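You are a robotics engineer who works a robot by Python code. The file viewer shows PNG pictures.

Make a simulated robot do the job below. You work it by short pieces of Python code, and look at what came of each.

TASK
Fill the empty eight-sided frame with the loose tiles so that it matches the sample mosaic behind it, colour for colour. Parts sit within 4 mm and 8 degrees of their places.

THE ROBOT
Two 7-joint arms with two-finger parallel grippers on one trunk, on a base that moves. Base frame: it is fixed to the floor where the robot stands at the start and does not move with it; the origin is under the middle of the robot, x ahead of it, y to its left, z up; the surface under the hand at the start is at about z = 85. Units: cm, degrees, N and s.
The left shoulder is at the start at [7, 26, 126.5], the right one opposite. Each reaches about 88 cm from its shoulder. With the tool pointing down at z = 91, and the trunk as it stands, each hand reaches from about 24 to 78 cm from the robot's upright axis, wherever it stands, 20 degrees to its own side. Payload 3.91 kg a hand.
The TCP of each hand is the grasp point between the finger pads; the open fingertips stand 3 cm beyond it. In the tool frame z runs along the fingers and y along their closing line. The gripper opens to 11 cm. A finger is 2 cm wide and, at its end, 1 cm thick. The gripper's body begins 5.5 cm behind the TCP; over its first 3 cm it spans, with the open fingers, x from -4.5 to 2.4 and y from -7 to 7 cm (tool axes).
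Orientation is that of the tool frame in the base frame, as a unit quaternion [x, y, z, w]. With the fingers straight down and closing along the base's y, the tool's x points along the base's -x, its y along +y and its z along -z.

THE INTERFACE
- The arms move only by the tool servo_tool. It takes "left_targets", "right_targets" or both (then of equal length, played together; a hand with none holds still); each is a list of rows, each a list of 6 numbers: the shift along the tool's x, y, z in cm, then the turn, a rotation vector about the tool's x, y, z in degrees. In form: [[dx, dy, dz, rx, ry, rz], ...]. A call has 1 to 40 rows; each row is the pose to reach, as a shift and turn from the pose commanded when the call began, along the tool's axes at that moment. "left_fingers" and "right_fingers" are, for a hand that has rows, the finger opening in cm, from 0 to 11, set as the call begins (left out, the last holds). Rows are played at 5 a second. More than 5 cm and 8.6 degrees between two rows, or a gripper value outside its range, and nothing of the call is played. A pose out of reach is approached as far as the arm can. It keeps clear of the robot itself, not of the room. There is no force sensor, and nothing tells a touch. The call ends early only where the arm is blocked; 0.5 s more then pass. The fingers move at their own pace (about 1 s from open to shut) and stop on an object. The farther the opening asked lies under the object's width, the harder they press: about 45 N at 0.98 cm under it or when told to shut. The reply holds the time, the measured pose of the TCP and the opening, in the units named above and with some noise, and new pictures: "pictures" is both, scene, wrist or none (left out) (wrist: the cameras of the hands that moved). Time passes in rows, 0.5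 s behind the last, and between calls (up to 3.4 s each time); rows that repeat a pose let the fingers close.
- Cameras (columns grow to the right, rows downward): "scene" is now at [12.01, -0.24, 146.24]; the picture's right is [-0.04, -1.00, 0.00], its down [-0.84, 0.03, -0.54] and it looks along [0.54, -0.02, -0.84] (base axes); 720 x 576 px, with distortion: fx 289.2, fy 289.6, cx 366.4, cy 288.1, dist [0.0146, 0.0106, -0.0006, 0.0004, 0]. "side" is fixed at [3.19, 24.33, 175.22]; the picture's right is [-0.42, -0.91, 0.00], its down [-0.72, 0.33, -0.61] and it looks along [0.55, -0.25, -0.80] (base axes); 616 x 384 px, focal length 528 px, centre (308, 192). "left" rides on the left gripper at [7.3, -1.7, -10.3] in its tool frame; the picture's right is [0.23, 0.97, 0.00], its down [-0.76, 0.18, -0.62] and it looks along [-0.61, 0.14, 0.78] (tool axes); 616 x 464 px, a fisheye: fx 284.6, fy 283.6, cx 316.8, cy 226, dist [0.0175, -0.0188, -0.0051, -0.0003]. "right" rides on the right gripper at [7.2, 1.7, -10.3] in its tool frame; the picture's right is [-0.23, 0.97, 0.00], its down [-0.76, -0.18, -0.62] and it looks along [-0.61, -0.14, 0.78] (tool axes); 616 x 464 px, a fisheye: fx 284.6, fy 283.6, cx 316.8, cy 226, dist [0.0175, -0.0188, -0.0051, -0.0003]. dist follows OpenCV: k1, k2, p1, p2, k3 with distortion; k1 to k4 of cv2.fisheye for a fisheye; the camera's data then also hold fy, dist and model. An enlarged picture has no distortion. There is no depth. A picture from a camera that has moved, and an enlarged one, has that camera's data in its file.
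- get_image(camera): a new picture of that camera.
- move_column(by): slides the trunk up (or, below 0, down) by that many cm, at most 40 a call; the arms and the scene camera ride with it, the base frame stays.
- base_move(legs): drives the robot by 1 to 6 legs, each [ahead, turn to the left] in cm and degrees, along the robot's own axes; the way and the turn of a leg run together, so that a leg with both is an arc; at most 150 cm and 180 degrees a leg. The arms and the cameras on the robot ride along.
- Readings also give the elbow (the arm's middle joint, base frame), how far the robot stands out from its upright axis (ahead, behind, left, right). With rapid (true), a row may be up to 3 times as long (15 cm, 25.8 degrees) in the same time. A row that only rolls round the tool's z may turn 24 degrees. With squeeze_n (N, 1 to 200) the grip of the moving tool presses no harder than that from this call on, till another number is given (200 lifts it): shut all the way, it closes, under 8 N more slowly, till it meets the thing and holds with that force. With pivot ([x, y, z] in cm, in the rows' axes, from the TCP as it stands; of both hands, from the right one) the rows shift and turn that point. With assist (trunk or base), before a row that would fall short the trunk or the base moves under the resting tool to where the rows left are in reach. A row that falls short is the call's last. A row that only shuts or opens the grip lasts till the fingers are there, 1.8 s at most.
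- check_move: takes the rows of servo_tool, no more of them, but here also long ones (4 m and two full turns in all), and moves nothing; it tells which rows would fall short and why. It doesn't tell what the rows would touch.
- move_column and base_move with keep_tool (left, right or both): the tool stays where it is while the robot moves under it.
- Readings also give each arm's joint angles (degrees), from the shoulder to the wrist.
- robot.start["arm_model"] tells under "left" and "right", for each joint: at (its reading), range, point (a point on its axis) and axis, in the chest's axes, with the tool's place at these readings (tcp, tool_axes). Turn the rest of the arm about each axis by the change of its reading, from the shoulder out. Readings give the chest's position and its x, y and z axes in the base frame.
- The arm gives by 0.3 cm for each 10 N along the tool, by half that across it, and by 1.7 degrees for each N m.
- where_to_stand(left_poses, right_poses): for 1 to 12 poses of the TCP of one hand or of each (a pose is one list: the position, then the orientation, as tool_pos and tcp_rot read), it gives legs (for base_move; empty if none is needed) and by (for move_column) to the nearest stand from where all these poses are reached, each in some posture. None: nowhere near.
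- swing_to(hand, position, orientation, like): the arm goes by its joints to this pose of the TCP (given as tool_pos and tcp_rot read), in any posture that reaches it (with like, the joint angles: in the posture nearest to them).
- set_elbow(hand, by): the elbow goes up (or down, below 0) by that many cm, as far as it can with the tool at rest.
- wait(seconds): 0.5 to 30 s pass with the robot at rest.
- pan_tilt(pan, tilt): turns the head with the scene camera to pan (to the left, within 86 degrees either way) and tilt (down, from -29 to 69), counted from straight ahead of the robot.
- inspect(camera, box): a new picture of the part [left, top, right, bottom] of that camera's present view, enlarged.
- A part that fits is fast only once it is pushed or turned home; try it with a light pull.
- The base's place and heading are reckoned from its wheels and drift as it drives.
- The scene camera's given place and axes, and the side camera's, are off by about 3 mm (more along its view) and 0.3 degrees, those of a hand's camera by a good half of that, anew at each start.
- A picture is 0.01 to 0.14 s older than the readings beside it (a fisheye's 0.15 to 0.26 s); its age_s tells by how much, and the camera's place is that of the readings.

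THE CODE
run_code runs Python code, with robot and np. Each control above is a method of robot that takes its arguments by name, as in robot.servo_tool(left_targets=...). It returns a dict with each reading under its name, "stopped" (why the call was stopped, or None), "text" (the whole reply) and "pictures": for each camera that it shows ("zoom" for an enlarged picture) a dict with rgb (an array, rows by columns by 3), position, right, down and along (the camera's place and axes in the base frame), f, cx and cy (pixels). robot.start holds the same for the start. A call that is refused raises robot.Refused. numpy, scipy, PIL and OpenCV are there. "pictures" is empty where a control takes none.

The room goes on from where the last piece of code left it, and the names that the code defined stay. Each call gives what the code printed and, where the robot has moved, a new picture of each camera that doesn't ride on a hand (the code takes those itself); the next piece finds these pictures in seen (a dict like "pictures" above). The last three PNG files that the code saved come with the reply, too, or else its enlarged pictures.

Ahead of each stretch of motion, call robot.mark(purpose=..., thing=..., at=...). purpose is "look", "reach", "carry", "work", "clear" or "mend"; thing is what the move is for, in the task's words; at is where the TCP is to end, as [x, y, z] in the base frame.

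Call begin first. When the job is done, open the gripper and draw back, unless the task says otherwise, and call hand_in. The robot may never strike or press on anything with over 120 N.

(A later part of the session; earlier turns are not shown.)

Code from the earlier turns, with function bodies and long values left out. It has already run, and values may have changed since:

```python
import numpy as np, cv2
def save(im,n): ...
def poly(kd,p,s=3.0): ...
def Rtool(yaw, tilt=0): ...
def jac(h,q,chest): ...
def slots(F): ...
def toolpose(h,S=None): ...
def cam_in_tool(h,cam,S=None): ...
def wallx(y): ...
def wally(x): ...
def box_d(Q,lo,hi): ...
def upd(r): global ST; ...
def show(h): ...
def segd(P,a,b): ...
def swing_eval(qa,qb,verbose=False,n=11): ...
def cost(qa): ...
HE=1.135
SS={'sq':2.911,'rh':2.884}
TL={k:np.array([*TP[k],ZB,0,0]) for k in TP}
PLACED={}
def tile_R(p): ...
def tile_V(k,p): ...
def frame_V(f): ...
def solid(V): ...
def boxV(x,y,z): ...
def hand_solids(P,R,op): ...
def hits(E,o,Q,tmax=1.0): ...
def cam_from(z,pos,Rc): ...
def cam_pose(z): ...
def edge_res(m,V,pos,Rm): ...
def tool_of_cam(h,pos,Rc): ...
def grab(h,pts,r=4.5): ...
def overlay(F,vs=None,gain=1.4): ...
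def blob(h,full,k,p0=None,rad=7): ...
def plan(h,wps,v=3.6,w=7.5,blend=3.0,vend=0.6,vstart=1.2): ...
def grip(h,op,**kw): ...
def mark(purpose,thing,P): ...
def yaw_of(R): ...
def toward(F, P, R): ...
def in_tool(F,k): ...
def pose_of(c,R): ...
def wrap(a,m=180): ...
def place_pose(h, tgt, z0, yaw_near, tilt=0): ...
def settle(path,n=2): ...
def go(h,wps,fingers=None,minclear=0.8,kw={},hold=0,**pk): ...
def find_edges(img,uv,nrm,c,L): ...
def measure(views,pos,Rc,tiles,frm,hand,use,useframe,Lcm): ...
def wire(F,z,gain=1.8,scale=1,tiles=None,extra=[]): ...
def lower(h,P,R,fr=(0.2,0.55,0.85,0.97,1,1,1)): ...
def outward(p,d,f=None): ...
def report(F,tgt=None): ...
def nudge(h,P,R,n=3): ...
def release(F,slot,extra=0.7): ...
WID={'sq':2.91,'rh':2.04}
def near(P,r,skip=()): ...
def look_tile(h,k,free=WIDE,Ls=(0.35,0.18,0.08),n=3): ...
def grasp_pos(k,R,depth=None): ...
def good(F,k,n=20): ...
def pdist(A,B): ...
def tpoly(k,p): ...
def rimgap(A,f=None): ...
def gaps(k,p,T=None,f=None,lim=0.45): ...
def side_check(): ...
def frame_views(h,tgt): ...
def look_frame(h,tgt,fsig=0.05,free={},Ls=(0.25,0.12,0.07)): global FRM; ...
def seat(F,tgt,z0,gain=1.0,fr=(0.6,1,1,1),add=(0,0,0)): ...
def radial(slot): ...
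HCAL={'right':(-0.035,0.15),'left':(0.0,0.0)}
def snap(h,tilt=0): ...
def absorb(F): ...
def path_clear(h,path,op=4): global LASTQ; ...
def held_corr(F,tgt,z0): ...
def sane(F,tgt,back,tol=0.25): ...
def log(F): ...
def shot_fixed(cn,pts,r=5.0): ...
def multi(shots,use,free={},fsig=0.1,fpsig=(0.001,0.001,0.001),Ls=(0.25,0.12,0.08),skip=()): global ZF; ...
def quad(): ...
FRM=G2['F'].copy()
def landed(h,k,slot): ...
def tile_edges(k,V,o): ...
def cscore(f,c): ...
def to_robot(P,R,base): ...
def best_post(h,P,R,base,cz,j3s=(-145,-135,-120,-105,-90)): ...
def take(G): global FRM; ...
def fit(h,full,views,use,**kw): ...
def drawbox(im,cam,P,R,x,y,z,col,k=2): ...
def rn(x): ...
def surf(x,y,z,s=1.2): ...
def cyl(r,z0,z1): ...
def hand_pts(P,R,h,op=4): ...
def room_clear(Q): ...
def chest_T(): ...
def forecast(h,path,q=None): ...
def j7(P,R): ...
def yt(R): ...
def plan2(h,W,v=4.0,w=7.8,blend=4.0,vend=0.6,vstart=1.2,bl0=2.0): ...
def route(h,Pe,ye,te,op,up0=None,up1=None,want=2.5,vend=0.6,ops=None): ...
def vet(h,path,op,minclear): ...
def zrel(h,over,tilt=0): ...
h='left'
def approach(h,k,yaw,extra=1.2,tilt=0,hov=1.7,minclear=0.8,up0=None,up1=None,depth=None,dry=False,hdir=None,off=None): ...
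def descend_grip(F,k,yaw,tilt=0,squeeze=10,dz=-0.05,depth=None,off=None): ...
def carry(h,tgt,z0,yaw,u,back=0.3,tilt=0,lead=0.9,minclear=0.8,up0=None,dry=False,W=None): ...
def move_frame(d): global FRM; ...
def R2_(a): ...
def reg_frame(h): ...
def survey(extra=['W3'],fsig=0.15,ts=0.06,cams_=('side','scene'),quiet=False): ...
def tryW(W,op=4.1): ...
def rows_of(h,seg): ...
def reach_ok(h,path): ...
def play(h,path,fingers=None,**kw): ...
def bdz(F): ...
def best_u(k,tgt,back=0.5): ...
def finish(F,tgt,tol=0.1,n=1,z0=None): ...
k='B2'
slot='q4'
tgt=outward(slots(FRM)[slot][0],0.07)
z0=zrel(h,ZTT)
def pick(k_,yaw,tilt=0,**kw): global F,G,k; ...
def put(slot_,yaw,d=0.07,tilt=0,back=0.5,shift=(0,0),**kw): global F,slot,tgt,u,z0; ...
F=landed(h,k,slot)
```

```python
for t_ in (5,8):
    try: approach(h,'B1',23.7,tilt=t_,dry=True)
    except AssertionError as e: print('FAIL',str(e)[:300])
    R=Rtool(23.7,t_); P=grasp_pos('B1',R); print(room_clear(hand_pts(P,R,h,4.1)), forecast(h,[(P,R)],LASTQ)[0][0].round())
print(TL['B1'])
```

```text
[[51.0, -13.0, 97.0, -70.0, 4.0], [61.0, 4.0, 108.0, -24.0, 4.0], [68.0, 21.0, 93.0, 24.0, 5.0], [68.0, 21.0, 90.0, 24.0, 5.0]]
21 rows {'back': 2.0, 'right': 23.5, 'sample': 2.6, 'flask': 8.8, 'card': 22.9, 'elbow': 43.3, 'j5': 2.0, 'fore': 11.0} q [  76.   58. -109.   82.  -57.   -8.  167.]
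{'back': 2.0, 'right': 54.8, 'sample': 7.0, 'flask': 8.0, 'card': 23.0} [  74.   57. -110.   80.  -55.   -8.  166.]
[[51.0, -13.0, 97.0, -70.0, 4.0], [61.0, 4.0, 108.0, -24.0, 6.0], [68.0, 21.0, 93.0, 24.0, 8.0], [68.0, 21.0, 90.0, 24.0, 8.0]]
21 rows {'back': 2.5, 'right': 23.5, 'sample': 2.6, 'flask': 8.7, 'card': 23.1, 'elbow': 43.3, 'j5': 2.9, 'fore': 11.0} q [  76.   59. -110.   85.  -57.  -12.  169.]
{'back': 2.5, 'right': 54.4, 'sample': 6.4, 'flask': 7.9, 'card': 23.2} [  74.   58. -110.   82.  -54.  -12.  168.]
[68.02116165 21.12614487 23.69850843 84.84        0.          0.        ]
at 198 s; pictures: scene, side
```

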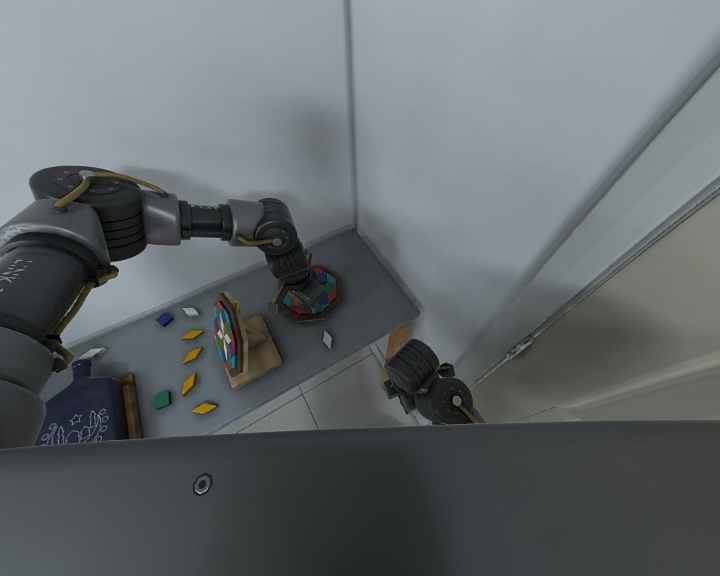

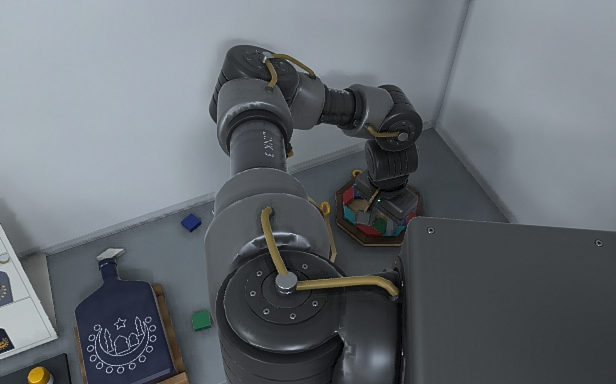

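```python
pick('B1',23.7,tilt=5,depth=0.5)
```

```text
[[51.0, -13.0, 97.0, -70.0, 4.0], [61.0, 4.0, 108.0, -24.0, 4.0], [68.0, 21.0, 93.0, 24.0, 5.0], [68.0, 21.0, 90.0, 24.0, 5.0]]
21 rows {'back': 2.0, 'right': 23.5, 'sample': 2.6, 'flask': 8.8, 'card': 22.9, 'elbow': 43.3, 'j5': 2.0, 'fore': 11.0} q [  76.   58. -109.   82.  -57.   -8.  167.]
t 202.5 left [67.8  21.15 90.11] err [ 0.02  0.13 -0.18] [-0.11 -0.06  0.22] open 4.06 q [77.4, 58.3, -111.6, 82.1, -56.0, -7.1, 167.9] elbow [52.81, 35.14, 129.4] chest [0.12, 0.01, 135.56] out [54.0, 28.4, 64.0, 33.9]
dcam [ 0.11  0.18 -0.23  0.02  0.    0.02] {'B1': (42, 0.05, 0.03), 'W2': (56, 0.01, 0.01), 'Y1': (12, 0.02, -0.0)} frame [0. 0. 0.]
 tool-cmd [-0.029  0.205 -0.104] [ 0.    0.13 -0.  ] tip z 87.18
 tile moved [-0.   -0.03 -0.04]
t 204.9 left [67.85 20.84 88.56] err [ 0.04  0.05 -0.07] [-0.26  0.27  0.12] open 2.86 q [75.2, 56.8, -111.4, 79.8, -54.2, -6.9, 167.3] elbow [52.8, 34.43, 128.75] chest [0.12, 0.03, 135.57] out [54.2, 28.4, 63.5, 33.9]
dcam [ 0.07 -0.02 -0.08 -0.   -0.02  0.01] {'B1': (28, 0.03, -0.03), 'W2': (56, 0.03, 0.03), 'Y1': (13, 0.03, -0.0)} frame [0. 0. 0.]
 tool-cmd [-0.053  0.063 -0.026] [ 0.02  0.2  -0.05] tip z 85.61
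 in hand [-0.112  0.118  3.224] [ 0.51 -0.05  0.  ] depth 0.48
frame moved [0.001 0.    0.004] now [ 55.27 -15.44  -1.81] cams [ 0.   -0.   -0.   -0.   -0.    0.   -0.1  -0.03 -0.04 -0.06 -0.03 -0.15] F (300, 0.09, -0.03)
  o5 R3 (69, 0.04, -0.01) [-0.1  -0.04] -0.2 {'o6': 0.21, 'o4': 0.16, 'q5': 0.12, 'q4': 0.15, 'rim4': -0.02, 'rim5': -0.0}
  o6 T3 (60, 0.03, 0.01) [-0.02 -0.08] 0.0 {'o5': 0.21, 'o7': 0.19, 'q6': 0.06, 'q5': 0.12, 'rim5': 0.0, 'rim6': 0.01}
  o7 R4 (56, 0.01, -0.0) [ 0.04 -0.05] -0.0 {'o6': 0.19, 'o0': 0.15, 'q6': 0.11, 'q7': 0.1, 's7': 0.18, 'rim6': 0.02, 'rim7': 0.02}
  o0 T4 (59, 0.04, 0.0) [ 0.05 -0.04] -0.0 {'o7': 0.15, 'q7': 0.08, 'o1': 0.29, 'q0': 0.19, 'rim0': 0.05, 'rim7': 0.02}
  q6 B4 (85, 0.09, 0.07) [-0.02 -0.1 ] 0.2 {'o6': 0.06, 'o7': 0.11, 'q7': 0.19, 's7': 0.06, 'q5': 0.17, 'rim6': 0.02}
  q7 G4 (87, 0.02, 0.01) [ 0.04 -0.03] 0.3 {'o7': 0.1, 'o0': 0.08, 'q6': 0.19, 's7': 0.18, 'q0': 0.21, 'rim7': 0.05}
  s7 W4 (112, 0.04, -0.02) [-0.03 -0.12] 0.0 {'o7': 0.18, 'q6': 0.06, 'q7': 0.18}
  o1 R2 (84, 0.08, 0.07) [-0.07  0.07] -0.1 {'o0': 0.29, 'o2': 0.12, 'q0': 0.08, 'rim0': 0.12, 'rim1': 0.04}
  o2 T1 (59, 0.05, 0.0) [-0.    0.09] -0.2 {'o1': 0.12, 'o3': 0.21, 'rim1': 0.0, 'rim2': -0.01}
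  o4 T2 (56, 0.03, -0.0) [-0.11 -0.02] 0.1 {'o5': 0.16, 'o3': 0.23, 'q4': 0.08, 'q3': 0.11, 'rim3': -0.02, 'rim4': -0.03}
  o3 R1 (56, 0.07, -0.01) [-0.06  0.04] 0.5 {'o2': 0.21, 'o4': 0.23, 'q3': 0.06, 'rim2': 0.0, 'rim3': 0.01}
  q5 G1 (79, 0.03, 0.02) [-0.06 -0.06] -0.1 {'o5': 0.12, 'o6': 0.12, 'q6': 0.17, 'q4': 0.21, 'rim5': 0.03}
  q4 B2 (58, 0.06, 0.02) [-0.07  0.05] 0.9 {'o5': 0.15, 'o4': 0.08, 'q5': 0.21, 'q3': 0.1, 'rim4': 0.06}
  q0 B3 (86, 0.08, 0.08) [-0.03  0.06] -0.2 {'o0': 0.19, 'q7': 0.21, 'o1': 0.08, 'rim0': 0.11}
  q3 G2 (56, 0.07, -0.01) [-0.07  0.02] 1.6 {'o4': 0.11, 'o3': 0.06, 'q4': 0.1, 'rim3': 0.04}
at 205 s; pictures: scene, side, w.png
```

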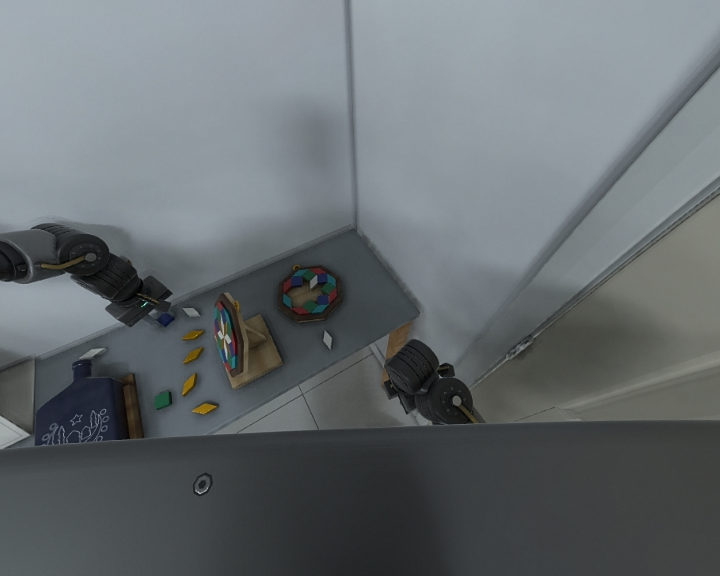

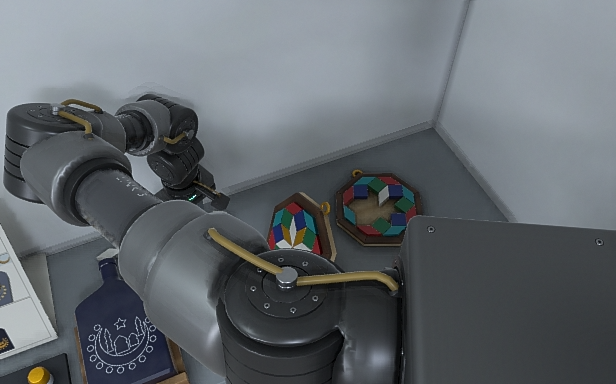

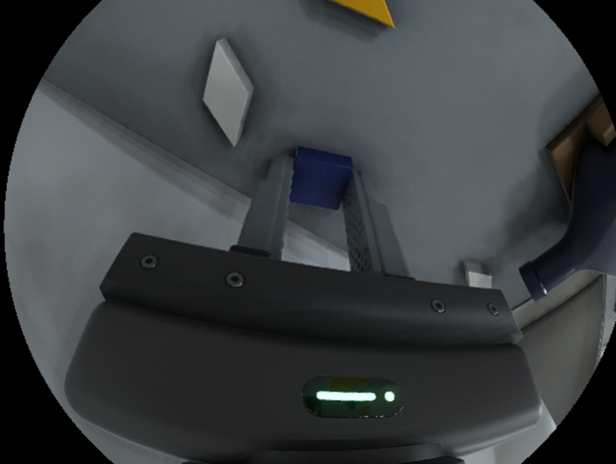

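```python
put('q2',-23.7,0.06,tilt=5)
```

```text
[ 53.44 -10.59 155.69] {'o2': 0.12, 'o3': 0.11, 'q3': 0.2, 'rim2': 0.05}
u 127.5 {'o2': 0.36, 'q3': 0.34}
[[68.0, 21.0, 93.0, 24.0, 5.0], [64.0, 4.0, 104.0, -1.0, 5.0], [54.0, -12.0, 97.0, -24.0, 5.0], [54.0, -12.0, 92.0, -24.0, 5.0]]
21 rows {'back': 2.0, 'right': 23.4, 'sample': 3.3, 'flask': 8.8, 'card': 23.1, 'elbow': 45.2, 'j5': 2.0, 'fore': 9.7} q [  75.   22. -103.   89.  -69.  -19.  161.]
t 209.2 left [ 53.21 -11.1   90.79] err [-0.16 -0.25  0.11] [-0.18  0.12  0.08] open 2.86 q [76.9, 21.3, -107.2, 89.5, -66.2, -16.7, 162.6] elbow [55.34, 11.07, 126.61] chest [0.11, 0.05, 135.71] out [57.3, 28.4, 44.5, 34.0]
dcam [-0.02  0.2  -0.12 -0.1  -0.08  0.04] {'R1': (28, 0.06, 0.0), 'G2': (23, 0.09, 0.07), 'R2': (4, 0.08, 0.08), 'T2': (28, 0.01, 0.01), 'B3': (20, 0.04, -0.01), 'B2': (28, 0.02, 0.01), 'W4': (1, 0.11, 0.11), 'G1': (27, 0.02, 0.0), 'R3': (28, 0.04, -0.03), 'T3': (9, 0.01, -0.0), 'B1': (27, 0.01, 0.0), 'F': (91, 0.03, 0.01)} frame [ 0. -0.  0.]
 tool-cmd [-0.222 -0.131  0.157] [-0.12 -0.03  0.03] tip z 87.84
 held B1 [ 53.52 -11.12 -24.25  87.07  -0.23  -0.2 ] dheld [ 0.01 -0.   -0.    0.03 -0.2  -0.03]
 err [ 0.078 -0.531] 0.07
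 gaps {'o3': 0.4, 'q3': 0.06}
step [-0.078  0.531 -0.659] 0.0
dcam [-0.09  0.01 -0.01 -0.05 -0.1   0.04] {'R1': (28, 0.04, 0.01), 'G2': (17, 0.1, 0.05), 'R2': (7, 0.05, 0.05), 'T2': (28, 0.01, 0.01), 'B3': (13, 0.03, 0.01), 'B2': (28, 0.03, 0.01), 'W4': (9, 0.01, 0.01), 'G1': (36, 0.1, 0.1), 'R3': (28, 0.03, 0.0), 'B4': (12, 0.06, 0.04), 'T3': (12, 0.01, 0.0), 'B1': (13, 0.02, -0.02), 'F': (84, 0.06, -0.01)} frame [ 0.001  0.    -0.003]
 tool-cmd [-0.201 -0.211  0.163] [-0.16 -0.11 -0.01] tip z 87.19
 held B1 [ 53.47 -10.68 -24.24  86.42  -0.22  -0.07] dheld [ 0.   -0.    0.    0.06  0.01 -0.09]
 err [ 0.029 -0.085] 0.07
 gaps {'o2': 0.18, 'o3': 0.18, 'q3': 0.18, 'rim2': 0.13}
at 210 s; pictures: scene, side, w.png
```

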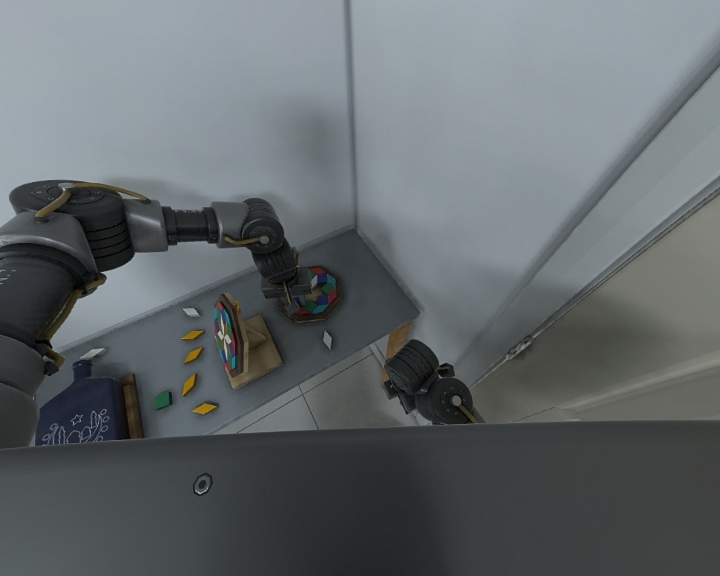

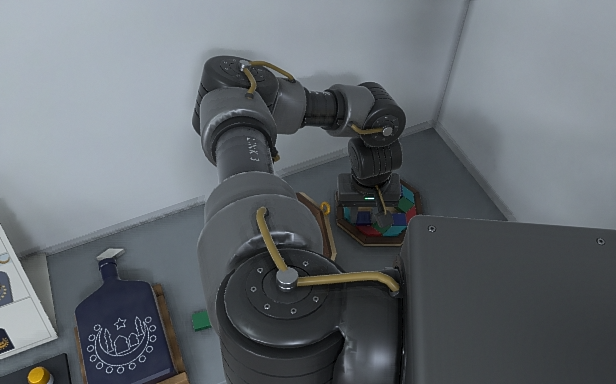

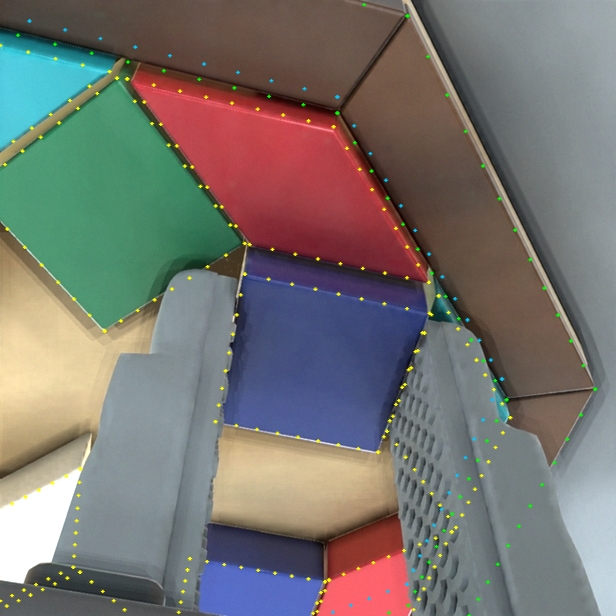

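```python
absorb(F); F=seat(F,tgt+np.r_[0.0,0.04,0],F['T'][k][3],fr=(1,1,1))
save(wire(F,F['views'][0]),'w')
```

```text
step [-0.029  0.125  0.   ] 0.0
dcam [-0.11 -0.07 -0.11 -0.11 -0.09 -0.  ] {'R1': (28, 0.03, -0.01), 'G2': (17, 0.09, 0.0), 'R2': (8, 0.03, 0.03), 'T2': (28, 0.01, 0.01), 'B3': (13, 0.03, -0.01), 'B2': (28, 0.03, 0.01), 'W4': (10, 0.02, 0.02), 'G1': (36, 0.05, 0.02), 'R3': (28, 0.03, 0.0), 'B4': (12, 0.05, 0.02), 'T3': (11, 0.02, -0.01), 'B1': (13, 0.02, 0.0), 'F': (81, 0.08, 0.01)} frame [ 0.001  0.    -0.001]
 tool-cmd [-0.211 -0.203  0.18 ] [-0.05 -0.1  -0.01] tip z 87.20
 held B1 [ 53.43 -10.54 -24.25  86.43  -0.1   -0.06] dheld [ 0.01 -0.    0.    0.05  0.02 -0.08]
 err [-0.013  0.016] 0.07
 gaps {'o2': 0.07, 'o3': 0.1, 'q3': 0.19, 'rim2': -0.01}
at 211 s; pictures: scene, side, w.png
```

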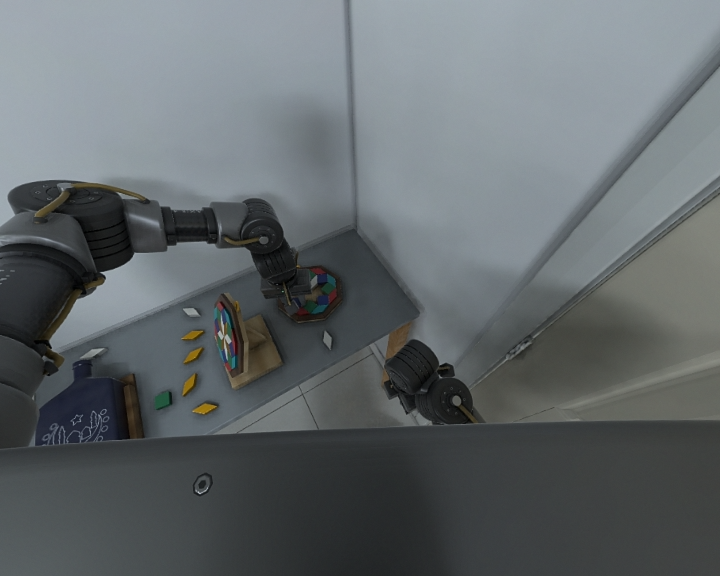

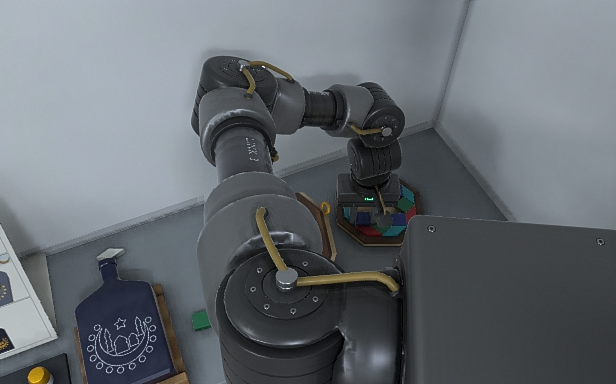

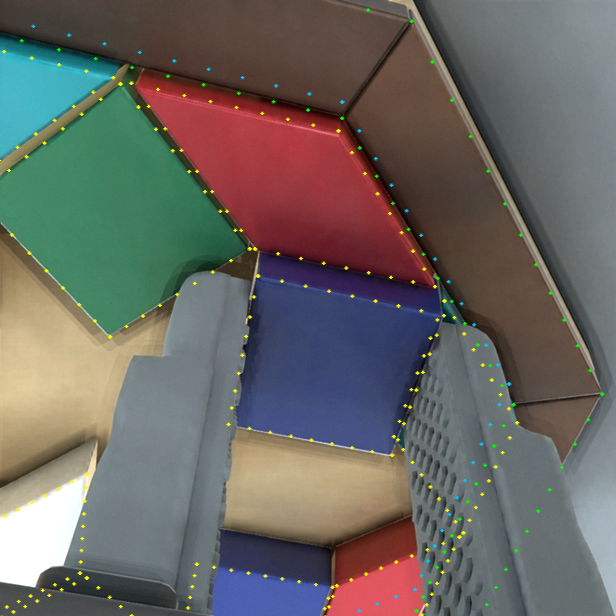

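```python
absorb(F); release(F,slot); F=landed(h,k,slot)
save(wire(F,F['views'][0]),'w')
```

```text
landed B1 [-0.02 -0.06 -0.62] (28, 0.03, -0.01) vs slot [-0.06  0.05] {'o2': 0.13, 'o3': 0.07, 'q3': 0.15, 'rim2': 0.04}
at 212 s; pictures: scene, side, w.png
```

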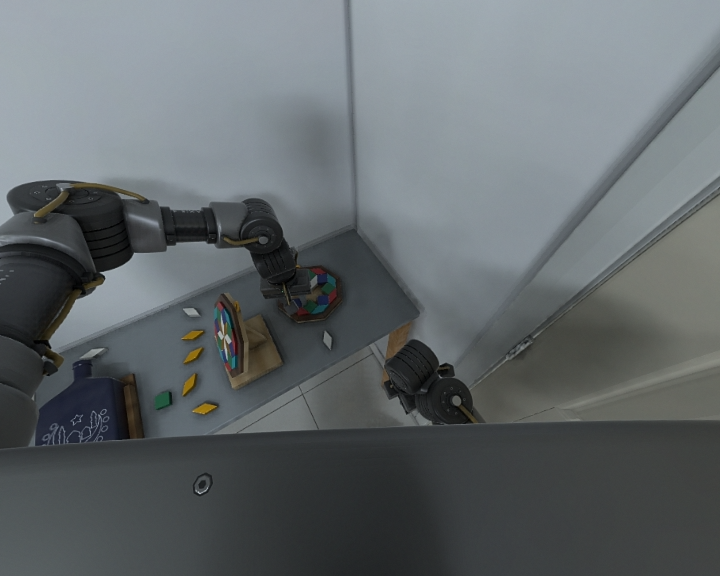

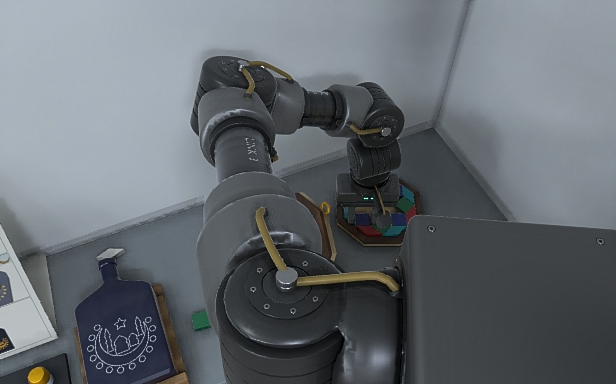

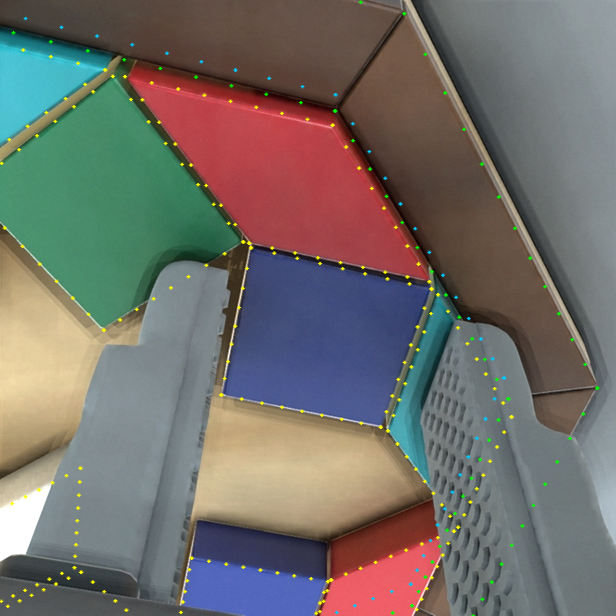

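```python
pick('G3',-98)
```

```text
[[53.0, -10.0, 97.0, -24.0, 5.0], [61.0, 4.0, 108.0, -55.0, 3.0], [47.0, 26.0, 97.0, -98.0, 0.0], [47.0, 26.0, 90.0, -98.0, 0.0]]
21 rows {'back': 7.9, 'right': 24.8, 'sample': 2.7, 'flask': 2.9, 'card': 19.3, 'elbow': 46.0, 'j5': 9.0, 'fore': 10.3} q [  74.   75. -120.  122.  -51.  -26.   60.]
t 216.0 left [46.74 25.71 90.32] err [-0.01  0.06  0.06] [-0.08  0.09  0.3 ] open 4.1 q [77.3, 75.5, -123.5, 122.6, -50.5, -25.6, 60.6] elbow [46.64, 44.83, 130.97] chest [0.12, -0.06, 135.4] out [36.3, 28.4, 69.6, 33.9]
dcam [ 0.06  0.23 -0.17  0.06 -0.02  0.03] {'G3': (42, 0.04, 0.03), 'Y3': (42, 0.03, -0.03)} frame [0. 0. 0.]
 tool-cmd [-0.105  0.042  0.069] [-0.07 -0.07  0.06] tip z 87.33
 tile moved [-0.01 -0.02 -0.31]
t 218.4 left [46.75 25.53 88.59] err [-0.1  -0.05  0.04] [0.02 0.01 0.36] open 2.87 q [74.2, 73.8, -123.7, 119.9, -46.9, -26.0, 58.4] elbow [47.18, 44.12, 130.23] chest [0.15, -0.07, 135.4] out [36.3, 28.4, 69.3, 33.9]
dcam [ 0.03  0.08 -0.11  0.03 -0.01  0.02] {'G3': (28, 0.03, 0.03), 'Y3': (24, 0.03, -0.02)} frame [0. 0. 0.]
 tool-cmd [-0.076  0.049 -0.046] [-0.07 -0.07  0.14] tip z 85.51
 in hand [-0.077 -0.007  3.094] [89.92 -0.02 -0.03] depth 0.50
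frame moved [0.001 0.001 0.005] now [ 55.27 -15.44  -1.81] cams [ 0.   -0.    0.   -0.   -0.   -0.   -0.09 -0.02 -0.02 -0.06 -0.01 -0.15] F (301, 0.08, -0.01)
  o5 R3 (69, 0.03, -0.0) [-0.1  -0.04] -0.2 {'o6': 0.21, 'o4': 0.16, 'q5': 0.12, 'q4': 0.15, 'rim4': -0.03, 'rim5': -0.0}
  o6 T3 (58, 0.03, 0.01) [-0.01 -0.08] 0.1 {'o5': 0.21, 'o7': 0.18, 'q6': 0.06, 'q5': 0.12, 'rim5': 0.0, 'rim6': 0.01}
  o7 R4 (56, 0.02, -0.0) [ 0.04 -0.06] -0.0 {'o6': 0.18, 'o0': 0.15, 'q6': 0.11, 'q7': 0.11, 's7': 0.18, 'rim6': 0.02, 'rim7': 0.02}
  o0 T4 (59, 0.03, 0.01) [ 0.05 -0.04] -0.1 {'o7': 0.15, 'q7': 0.08, 'o1': 0.29, 'q0': 0.19, 'rim0': 0.05, 'rim7': 0.02}
  q6 B4 (84, 0.07, 0.06) [-0.01 -0.1 ] 0.2 {'o6': 0.06, 'o7': 0.11, 'q7': 0.18, 's7': 0.05, 'q5': 0.17, 'rim6': 0.02}
  q7 G4 (85, 0.04, 0.03) [ 0.04 -0.03] 0.2 {'o7': 0.11, 'o0': 0.08, 'q6': 0.18, 's7': 0.18, 'q0': 0.21, 'rim7': 0.06}
  s7 W4 (112, 0.04, -0.03) [-0.03 -0.12] 0.0 {'o7': 0.18, 'q6': 0.05, 'q7': 0.18}
  o1 R2 (84, 0.08, 0.07) [-0.07  0.06] -0.2 {'o0': 0.29, 'o2': 0.12, 'q0': 0.07, 'rim0': 0.12, 'rim1': 0.04}
  o2 T1 (56, 0.08, -0.04) [0.01 0.1 ] -0.6 {'o1': 0.12, 'o3': 0.23, 'q2': 0.14, 'rim1': -0.02, 'rim2': -0.04}
  o4 T2 (56, 0.02, -0.0) [-0.11 -0.02] 0.1 {'o5': 0.16, 'o3': 0.22, 'q4': 0.07, 'q3': 0.12, 'rim3': -0.02, 'rim4': -0.03}
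  o3 R1 (56, 0.03, 0.0) [-0.06  0.06] 0.3 {'o2': 0.23, 'o4': 0.22, 'q3': 0.08, 'q2': 0.07, 'rim2': -0.0, 'rim3': 0.0}
  q5 G1 (79, 0.05, 0.04) [-0.06 -0.06] 0.0 {'o5': 0.12, 'o6': 0.12, 'q6': 0.17, 'q4': 0.22, 'rim5': 0.03}
  q4 B2 (57, 0.08, 0.03) [-0.08  0.05] 1.0 {'o5': 0.15, 'o4': 0.07, 'q5': 0.22, 'q3': 0.11, 'rim4': 0.05}
  q0 B3 (86, 0.1, 0.09) [-0.03  0.06] -0.3 {'o0': 0.19, 'q7': 0.21, 'o1': 0.07, 'rim0': 0.11}
  q3 G2 (56, 0.1, -0.02) [-0.06  0.02] 1.6 {'o4': 0.12, 'o3': 0.08, 'q4': 0.11, 'q2': 0.17, 'rim3': 0.05}
  q2 B1 (56, 0.08, -0.05) [-0.06  0.07] -0.4 {'o2': 0.14, 'o3': 0.07, 'q3': 0.17, 'rim2': 0.02}
at 218 s; pictures: scene, side, w.png
```

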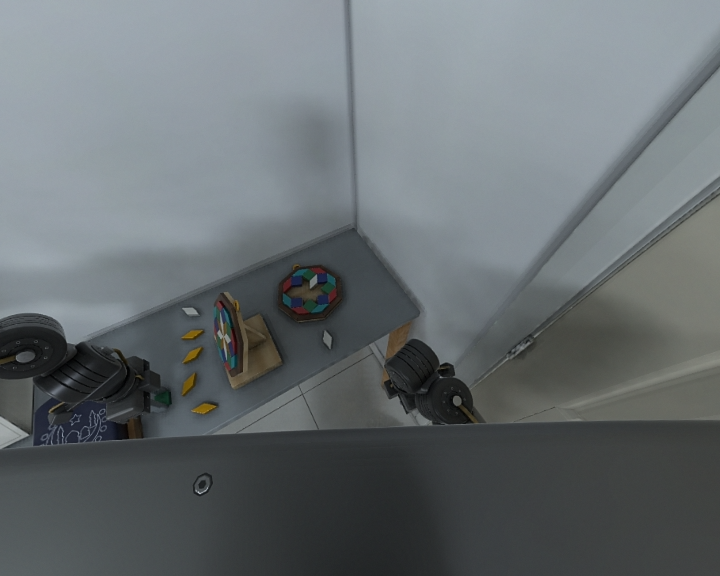

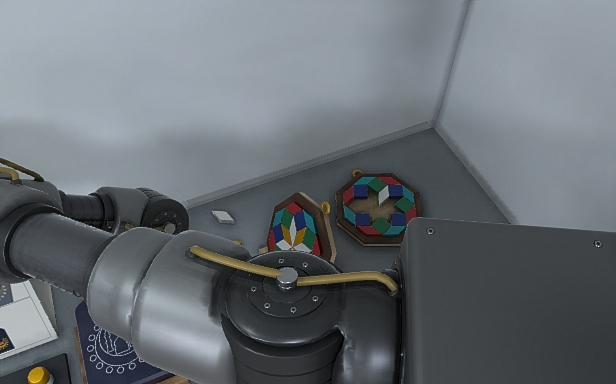

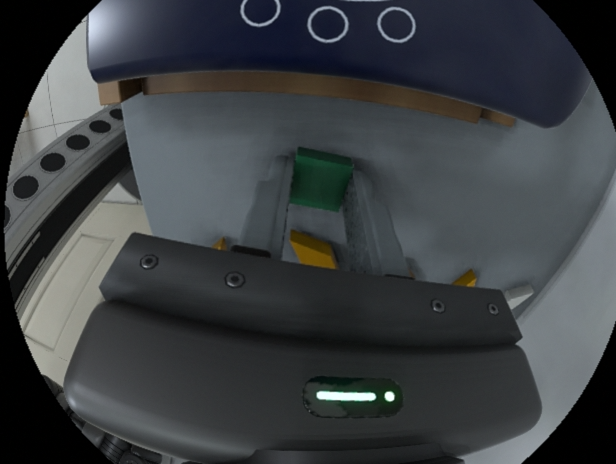

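```python
put('q1',-68.7,0.06,back=0.65,shift=(-0.03,0.02))
```

```text
[ 57.37 -10.7  110.69] {'o1': 0.02, 'o2': 0.08, 'q0': 0.12, 'q2': 0.16, 'rim1': 0.04}
u 60.0 {'q0': 0.16, 'q2': 0.08}
Traceback (most recent call last):
  File "code129", line 1, in <module>
    put('q1',-68.7,0.06,back=0.65,shift=(-0.03,0.02))
    ~~~^^^^^^^^^^^^^^^^^^^^^^^^^^^^^^^^^^^^^^^^^^^^^^
  File "code116", line 5, in put
    assert min(gaps(k,tgt).values())>0.02
           ^^^^^^^^^^^^^^^^^^^^^^^^^^^^^^
AssertionError
at 218 s; pictures: none, as the robot has not moved
```

```python
_bu=best_u
best_u=lambda k,tgt,back=0.5: radial(slot)
put('q1',-68.7,0.035,back=0.65,shift=(-0.035,0.02))
best_u=_bu
```

```text
[ 57.36 -10.72 110.69] {'o1': 0.05, 'o2': 0.1, 'q0': 0.1, 'q2': 0.14, 'rim1': 0.07}
[[47.0, 26.0, 93.0, -99.0, -0.0], [64.0, 4.0, 108.0, -82.0, -0.0], [57.0, -12.0, 93.0, -69.0, 0.0], [57.0, -12.0, 92.0, -69.0, 0.0]]
23 rows {'back': 4.6, 'right': 23.8, 'sample': 2.6, 'flask': 1.6, 'card': 19.2, 'elbow': 43.0, 'j5': 5.7, 'fore': 12.1} q [  80.   19. -111.   78.  -64.   -5.  110.]
t 223.3 left [ 56.92 -11.42  90.75] err [-0.11 -0.17 -0.01] [0.   0.   0.08] open 2.87 q [81.8, 17.8, -115.3, 78.1, -61.4, -2.2, 111.8] elbow [54.86, 8.84, 128.64] chest [0.14, -0.09, 135.41] out [61.0, 28.4, 43.1, 33.9]
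dcam [-0.01  0.01 -0.14 -0.16  0.03  0.03] {'R2': (8, 0.08, 0.06), 'T1': (28, 0.03, 0.02), 'B3': (17, 0.03, 0.02), 'B1': (24, 0.05, 0.01), 'R1': (42, 0.06, 0.06), 'G2': (41, 1.0, 0.02), 'G4': (16, 0.04, 0.01), 'B2': (25, 0.05, -0.0), 'T2': (42, 0.07, -0.07), 'R3': (7, 0.04, -0.04), 'G3': (27, 0.03, 0.02), 'F': (109, 0.07, 0.02)} frame [-0.001  0.001  0.002]
 tool-cmd [-0.132 -0.239  0.076] [-0.13 -0.21 -0.06] tip z 87.83
 held G3 [ 56.98 -11.58  20.52  87.18  -0.32  -0.38] dheld [-0.02 -0.   -0.01 -0.09 -0.24  0.12]
 err [-0.38  -0.859] -0.17
 gaps {'q0': 0.09, 'q2': 0.13}
NOT SANE
at 223 s; pictures: scene, side, w.png
```

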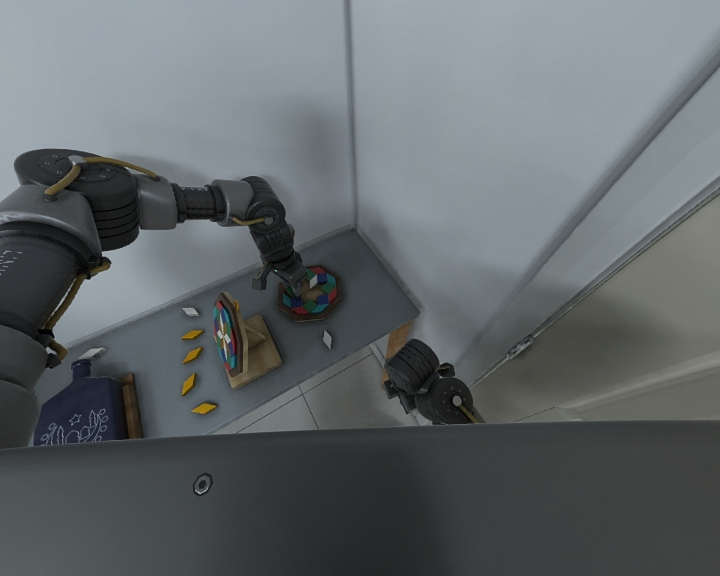

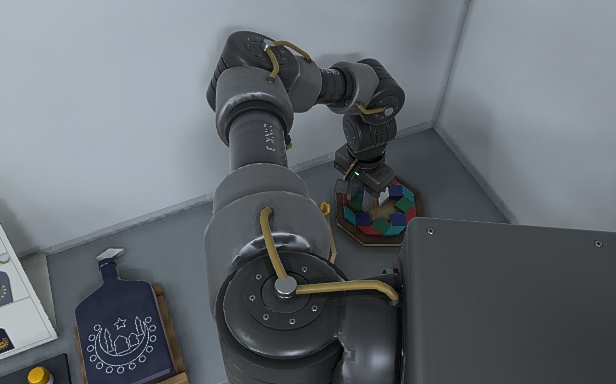

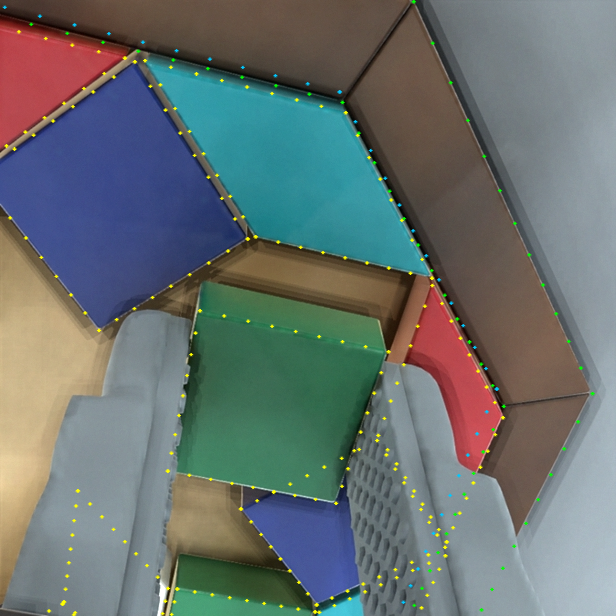

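```python
print(len(F['views']), TL['G2'], F['T']['G2'])
im=np.hstack([np.array(wire(F,v).resize((500,500))) if hasattr(wire(F,v),'resize') and not isinstance(wire(F,v),np.ndarray) else __import__('cv2').resize(wire(F,v),(500,500)) for v in F['views'][1:]])
save(im,'w')
```

```text
5 [ 50.54586714 -13.30811752 -67.75632205  85.82         0.           0.        ] [ 50.52503739 -13.32204533 -67.8185335   85.82049098   0.00025903  -0.00069038]
at 223 s; pictures: w.png
```

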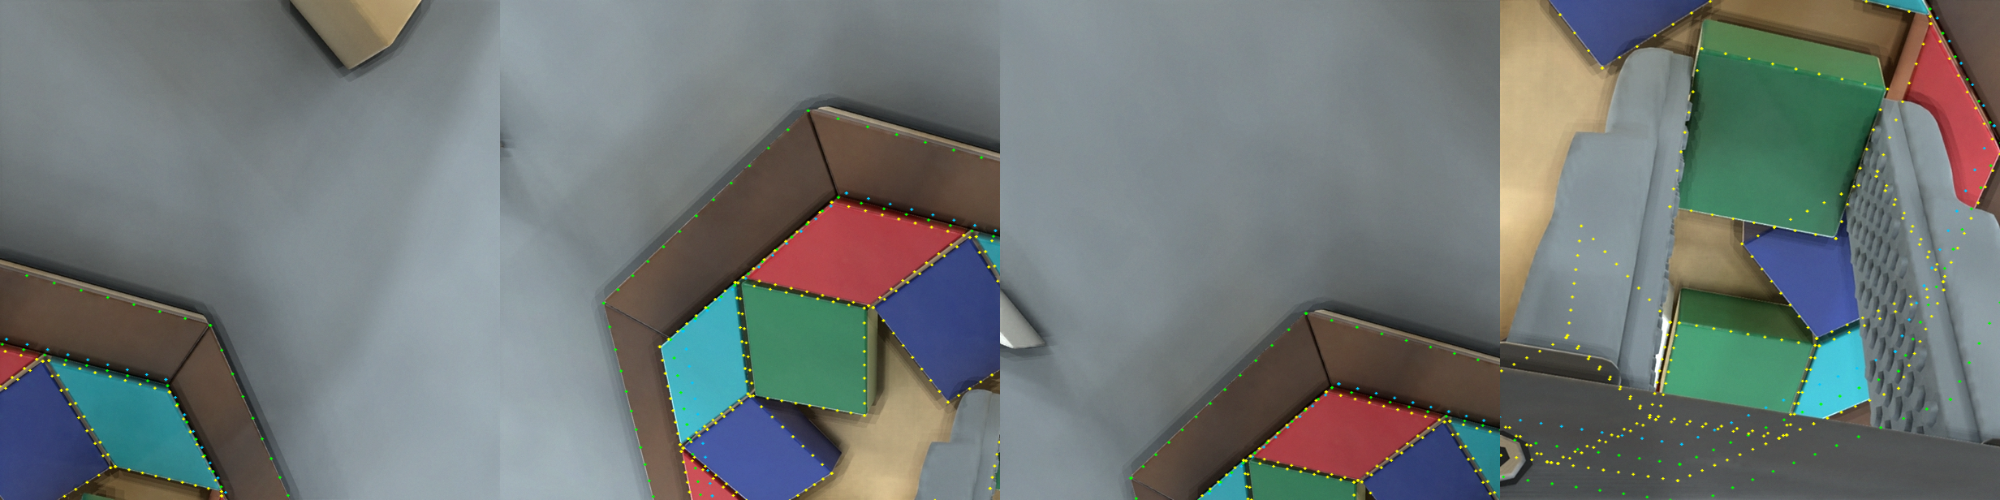

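```python
F=seat(F,tgt,z0,fr=(0.35,0.75,1,1,1))
save(wire(F,F['views'][0]),'w')
```

```text
step [ 0.38   0.859 -0.736] 0.0
dcam [-0.05  0.06 -0.02 -0.16 -0.   -0.03] {'T1': (26, 0.09, -0.08), 'B3': (22, 0.02, 0.01), 'B1': (15, 0.06, 0.01), 'R1': (42, 0.05, 0.04), 'G2': (39, 0.16, 0.13), 'G4': (9, 0.03, -0.0), 'B2': (33, 0.03, 0.01), 'T2': (42, 0.04, -0.03), 'G1': (11, 0.05, 0.05), 'R3': (8, 0.03, -0.03), 'G3': (13, 0.02, 0.01), 'F': (78, 0.08, 0.03)} frame [ 0.    -0.001  0.001]
 tool-cmd [-0.119 -0.163  0.06 ] [-0.21 -0.16 -0.1 ] tip z 87.08
 held G3 [ 57.37 -10.66  20.54  86.43  -0.26  -0.22] dheld [-0.04  0.   -0.01 -0.04 -0.07  0.05]
 err [0.014 0.059] -0.15
 gaps {'o1': 0.02, 'o2': 0.08, 'q0': 0.15, 'q2': 0.14, 'rim1': 0.01}
at 224 s; pictures: scene, side, w.png
```

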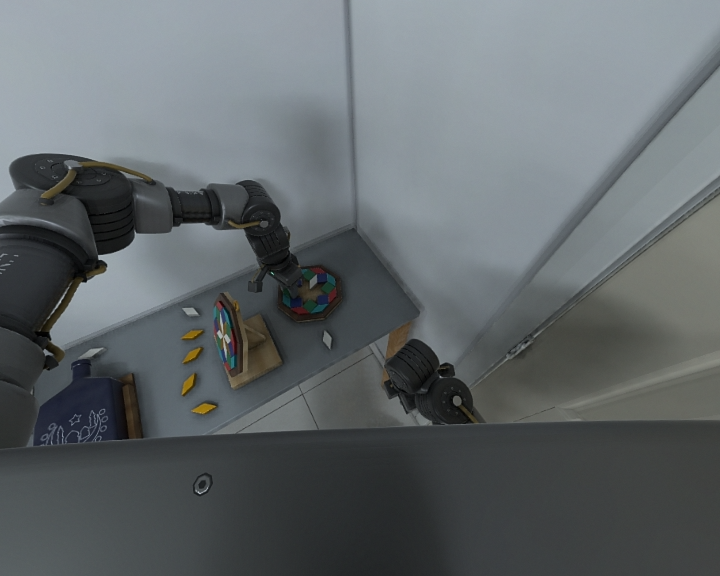

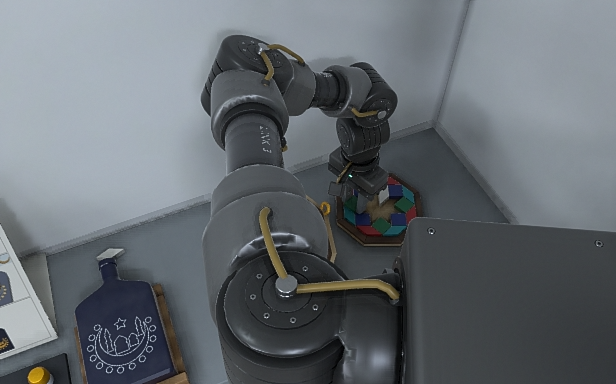

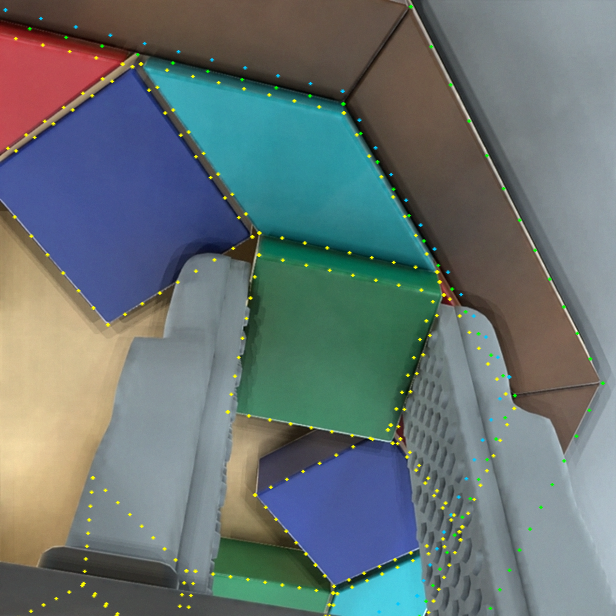

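```python
absorb(F); release(F,slot); F=landed(h,k,slot)
save(wire(F,F['views'][0]),'w')
for i in range(7):
    s_='s%d'%i; p=slots(FRM)[s_][0]; print(s_,p.round(2),gaps('Y1',p))
```

```text
landed G3 [-0.06 -0.11 -0.04] (28, 0.02, 0.0) vs slot [-0.07  0.  ] {'o1': 0.12, 'o2': 0.14, 'q0': 0.11, 'q2': 0.09, 'rim1': 0.13}
s0 [ 58.04 -15.53  -1.81] {'o0': 0.2, 'q7': 0.12, 's7': 0.2, 'q0': 0.08}
s1 [ 57.29 -13.54  43.19] {'s7': 0.26, 'o1': 0.17, 'q0': 0.01, 'q1': 0.1}
s2 [ 55.36 -12.67  88.19] {'s7': 0.26, 'o2': 0.22, 'q2': 0.13, 'q1': 0.02}
s3 [ 53.37 -13.42 133.19] {'s7': 0.2, 'o3': 0.2, 'q3': 0.1, 'q2': 0.14}
s4 [ 52.5  -15.35 178.19] {'s7': 0.24, 'o4': 0.23, 'q4': 0.03, 'q3': 0.09}
s5 [ 53.25 -17.33 223.19] {'o5': 0.25, 's7': 0.16, 'q5': 0.12, 'q4': 0.15}
s6 [ 55.18 -18.21 268.19] {'o6': 0.22, 'q6': 0.11, 's7': 0.01, 'q5': 0.16}
at 225 s; pictures: scene, side, w.png
```

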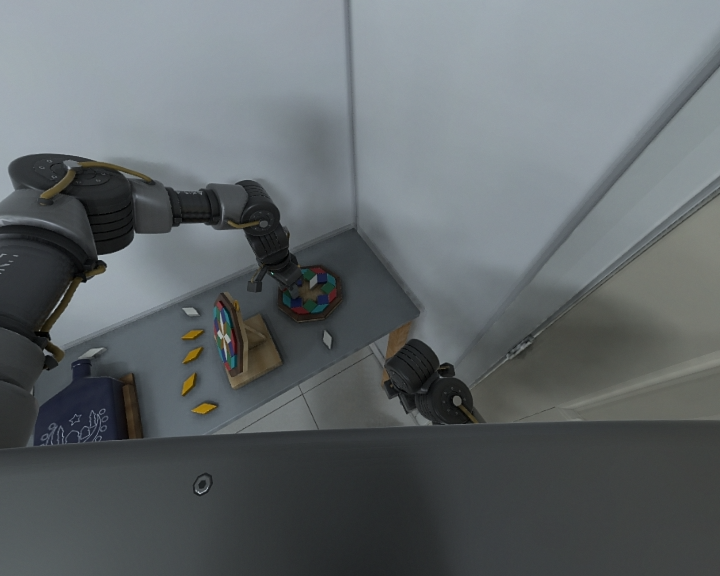

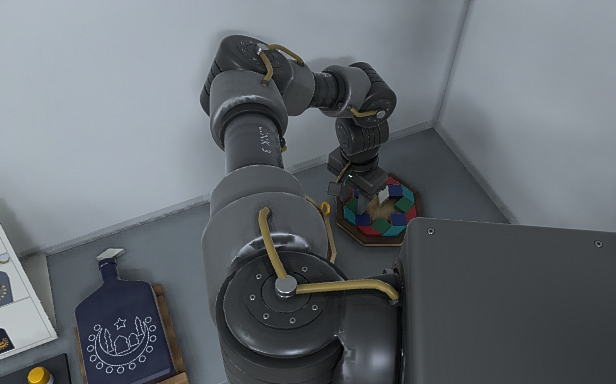

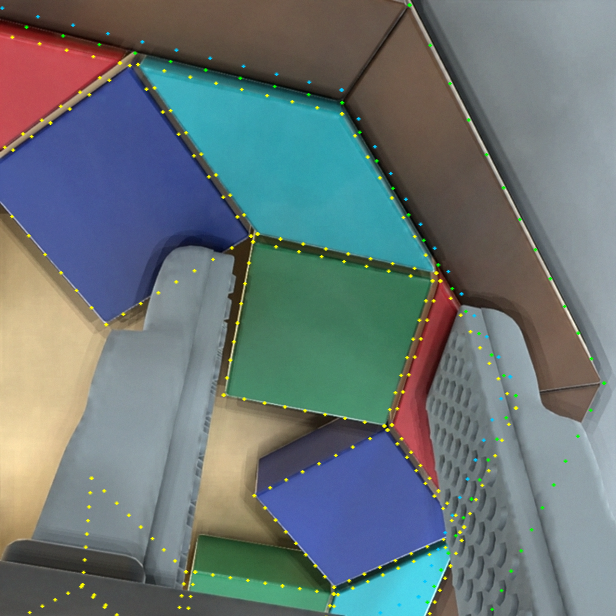

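```python
print(SS,HE,WID,HCAL)
from scipy.optimize import minimize
def sep_terms(A,B):
    # separating edge (fixed choice) -> distances of B's two nearest vertices
    best=(-9,None)
    for w,(P,Q) in enumerate(((A,B),(B,A))):
        e=np.roll(P,-1,0)-P; n=np.c_[e[:,1],-e[:,0]]/np.linalg.norm(e,axis=1)[:,None]
        d=((Q[None]-P[:,None])*n[:,None]).sum(-1).min(1); i=d.argmax()
        if d[i]>best[0]: best=(d[i],(w,i))
    return best[1]
def sep_eval(A,B,ch):
    P,Q=((A,B),(B,A))[ch[0]]; e=P[(ch[1]+1)%4]-P[ch[1]]; n=np.array([e[1],-e[0]])/np.linalg.norm(e); return (Q-P[ch[1]])@n
def layout(last,g0=0.07,movable=(),verbose=False):
    S=slots(FRM); todo=[s for s in S if s[0]=='s' and s not in PLACED]; var=todo+list(movable)
    kd=lambda s:'sq' if s[0]=='q' else 'rh'
    base={s:(TL[PLACED[s]][:3].copy() if s in PLACED else S[s][0].copy()) for s in S}
    pol=lambda s,p:poly(kd(s),p,SS[kd(s)])
    nom={s:pol(s,np.r_[S[s][0][:2],base[s][2]-wrap(base[s][2]-S[s][0][2],90 if s[0]=='q' else 180)]) for s in S}
    pairs=[(a,b,sep_terms(nom[a],nom[b])) for i,a in enumerate(var) for b in S if b not in var[:i+1] and pdist(nom[a],nom[b])<0.15]
    def unpack(x):
        d=dict(base)
        for i,s in enumerate(var): d[s]=base[s]+x[3*i:3*i+3]*[1,1,20]
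        return d
    def con(x):
        d=unpack(x); P={s:pol(s,d[s]) for s in d}
        return np.concatenate([sep_eval(P[a],P[b],ch)-(x[-1] if last in(a,b) else g0) for a,b,ch in pairs])
    r=minimize(lambda x:-x[-1]+0.15*np.sum(x[:-1]**2)+1.0*np.sum(x[2:-1:3]**2),np.zeros(3*len(var)+1),constraints={'type':'ineq','fun':con},method='SLSQP',options={'maxiter':200})
    d=unpack(r.x)
    if verbose:
        for s in var: print(' ',s,(d[s]-base[s]).round(2),{b if a==s else a:round(pdist(pol(a,d[a]),pol(b,d[b])),2) for a,b,_ in pairs if s in(a,b)})
    return r.x[-1],d,r.success
for last in ['s%d'%i for i in range(7)]:
    print(last,[ (round(layout(last,g0)[0],3)) for g0 in(0.06,0.08)],'with squares pushed',round(layout(last,0.07,['q%d'%i for i in range(8)]+['s7'])[0],3))
```

```text
{'sq': 2.911, 'rh': 2.884} 1.135 {'sq': 2.91, 'rh': 2.04} {'right': (-0.005, 0.05), 'left': (0.03, 0.15)}
code134:12: RuntimeWarning: invalid value encountered in divide
  P,Q=((A,B),(B,A))[ch[0]]; e=P[(ch[1]+1)%4]-P[ch[1]]; n=np.array([e[1],-e[0]])/np.linalg.norm(e); return (Q-P[ch[1]])@n
s0 [np.float64(0.131), np.float64(-266080.59)] with squares pushed 0.158
s1 [np.float64(0.08), np.float64(1.627)] with squares pushed 0.153
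s2 [np.float64(0.07), np.float64(0.642)] with squares pushed 0.122
s3 [np.float64(0.068), np.float64(-0.01)] with squares pushed 0.122
s4 [np.float64(0.065), np.float64(-141603.879)] with squares pushed 0.17
s5 [np.float64(0.118), np.float64(-0.172)] with squares pushed 0.17
s6 [np.float64(0.085), np.float64(6.895)] with squares pushed 0.171
at 225 s; pictures: none, as the robot has not moved
```

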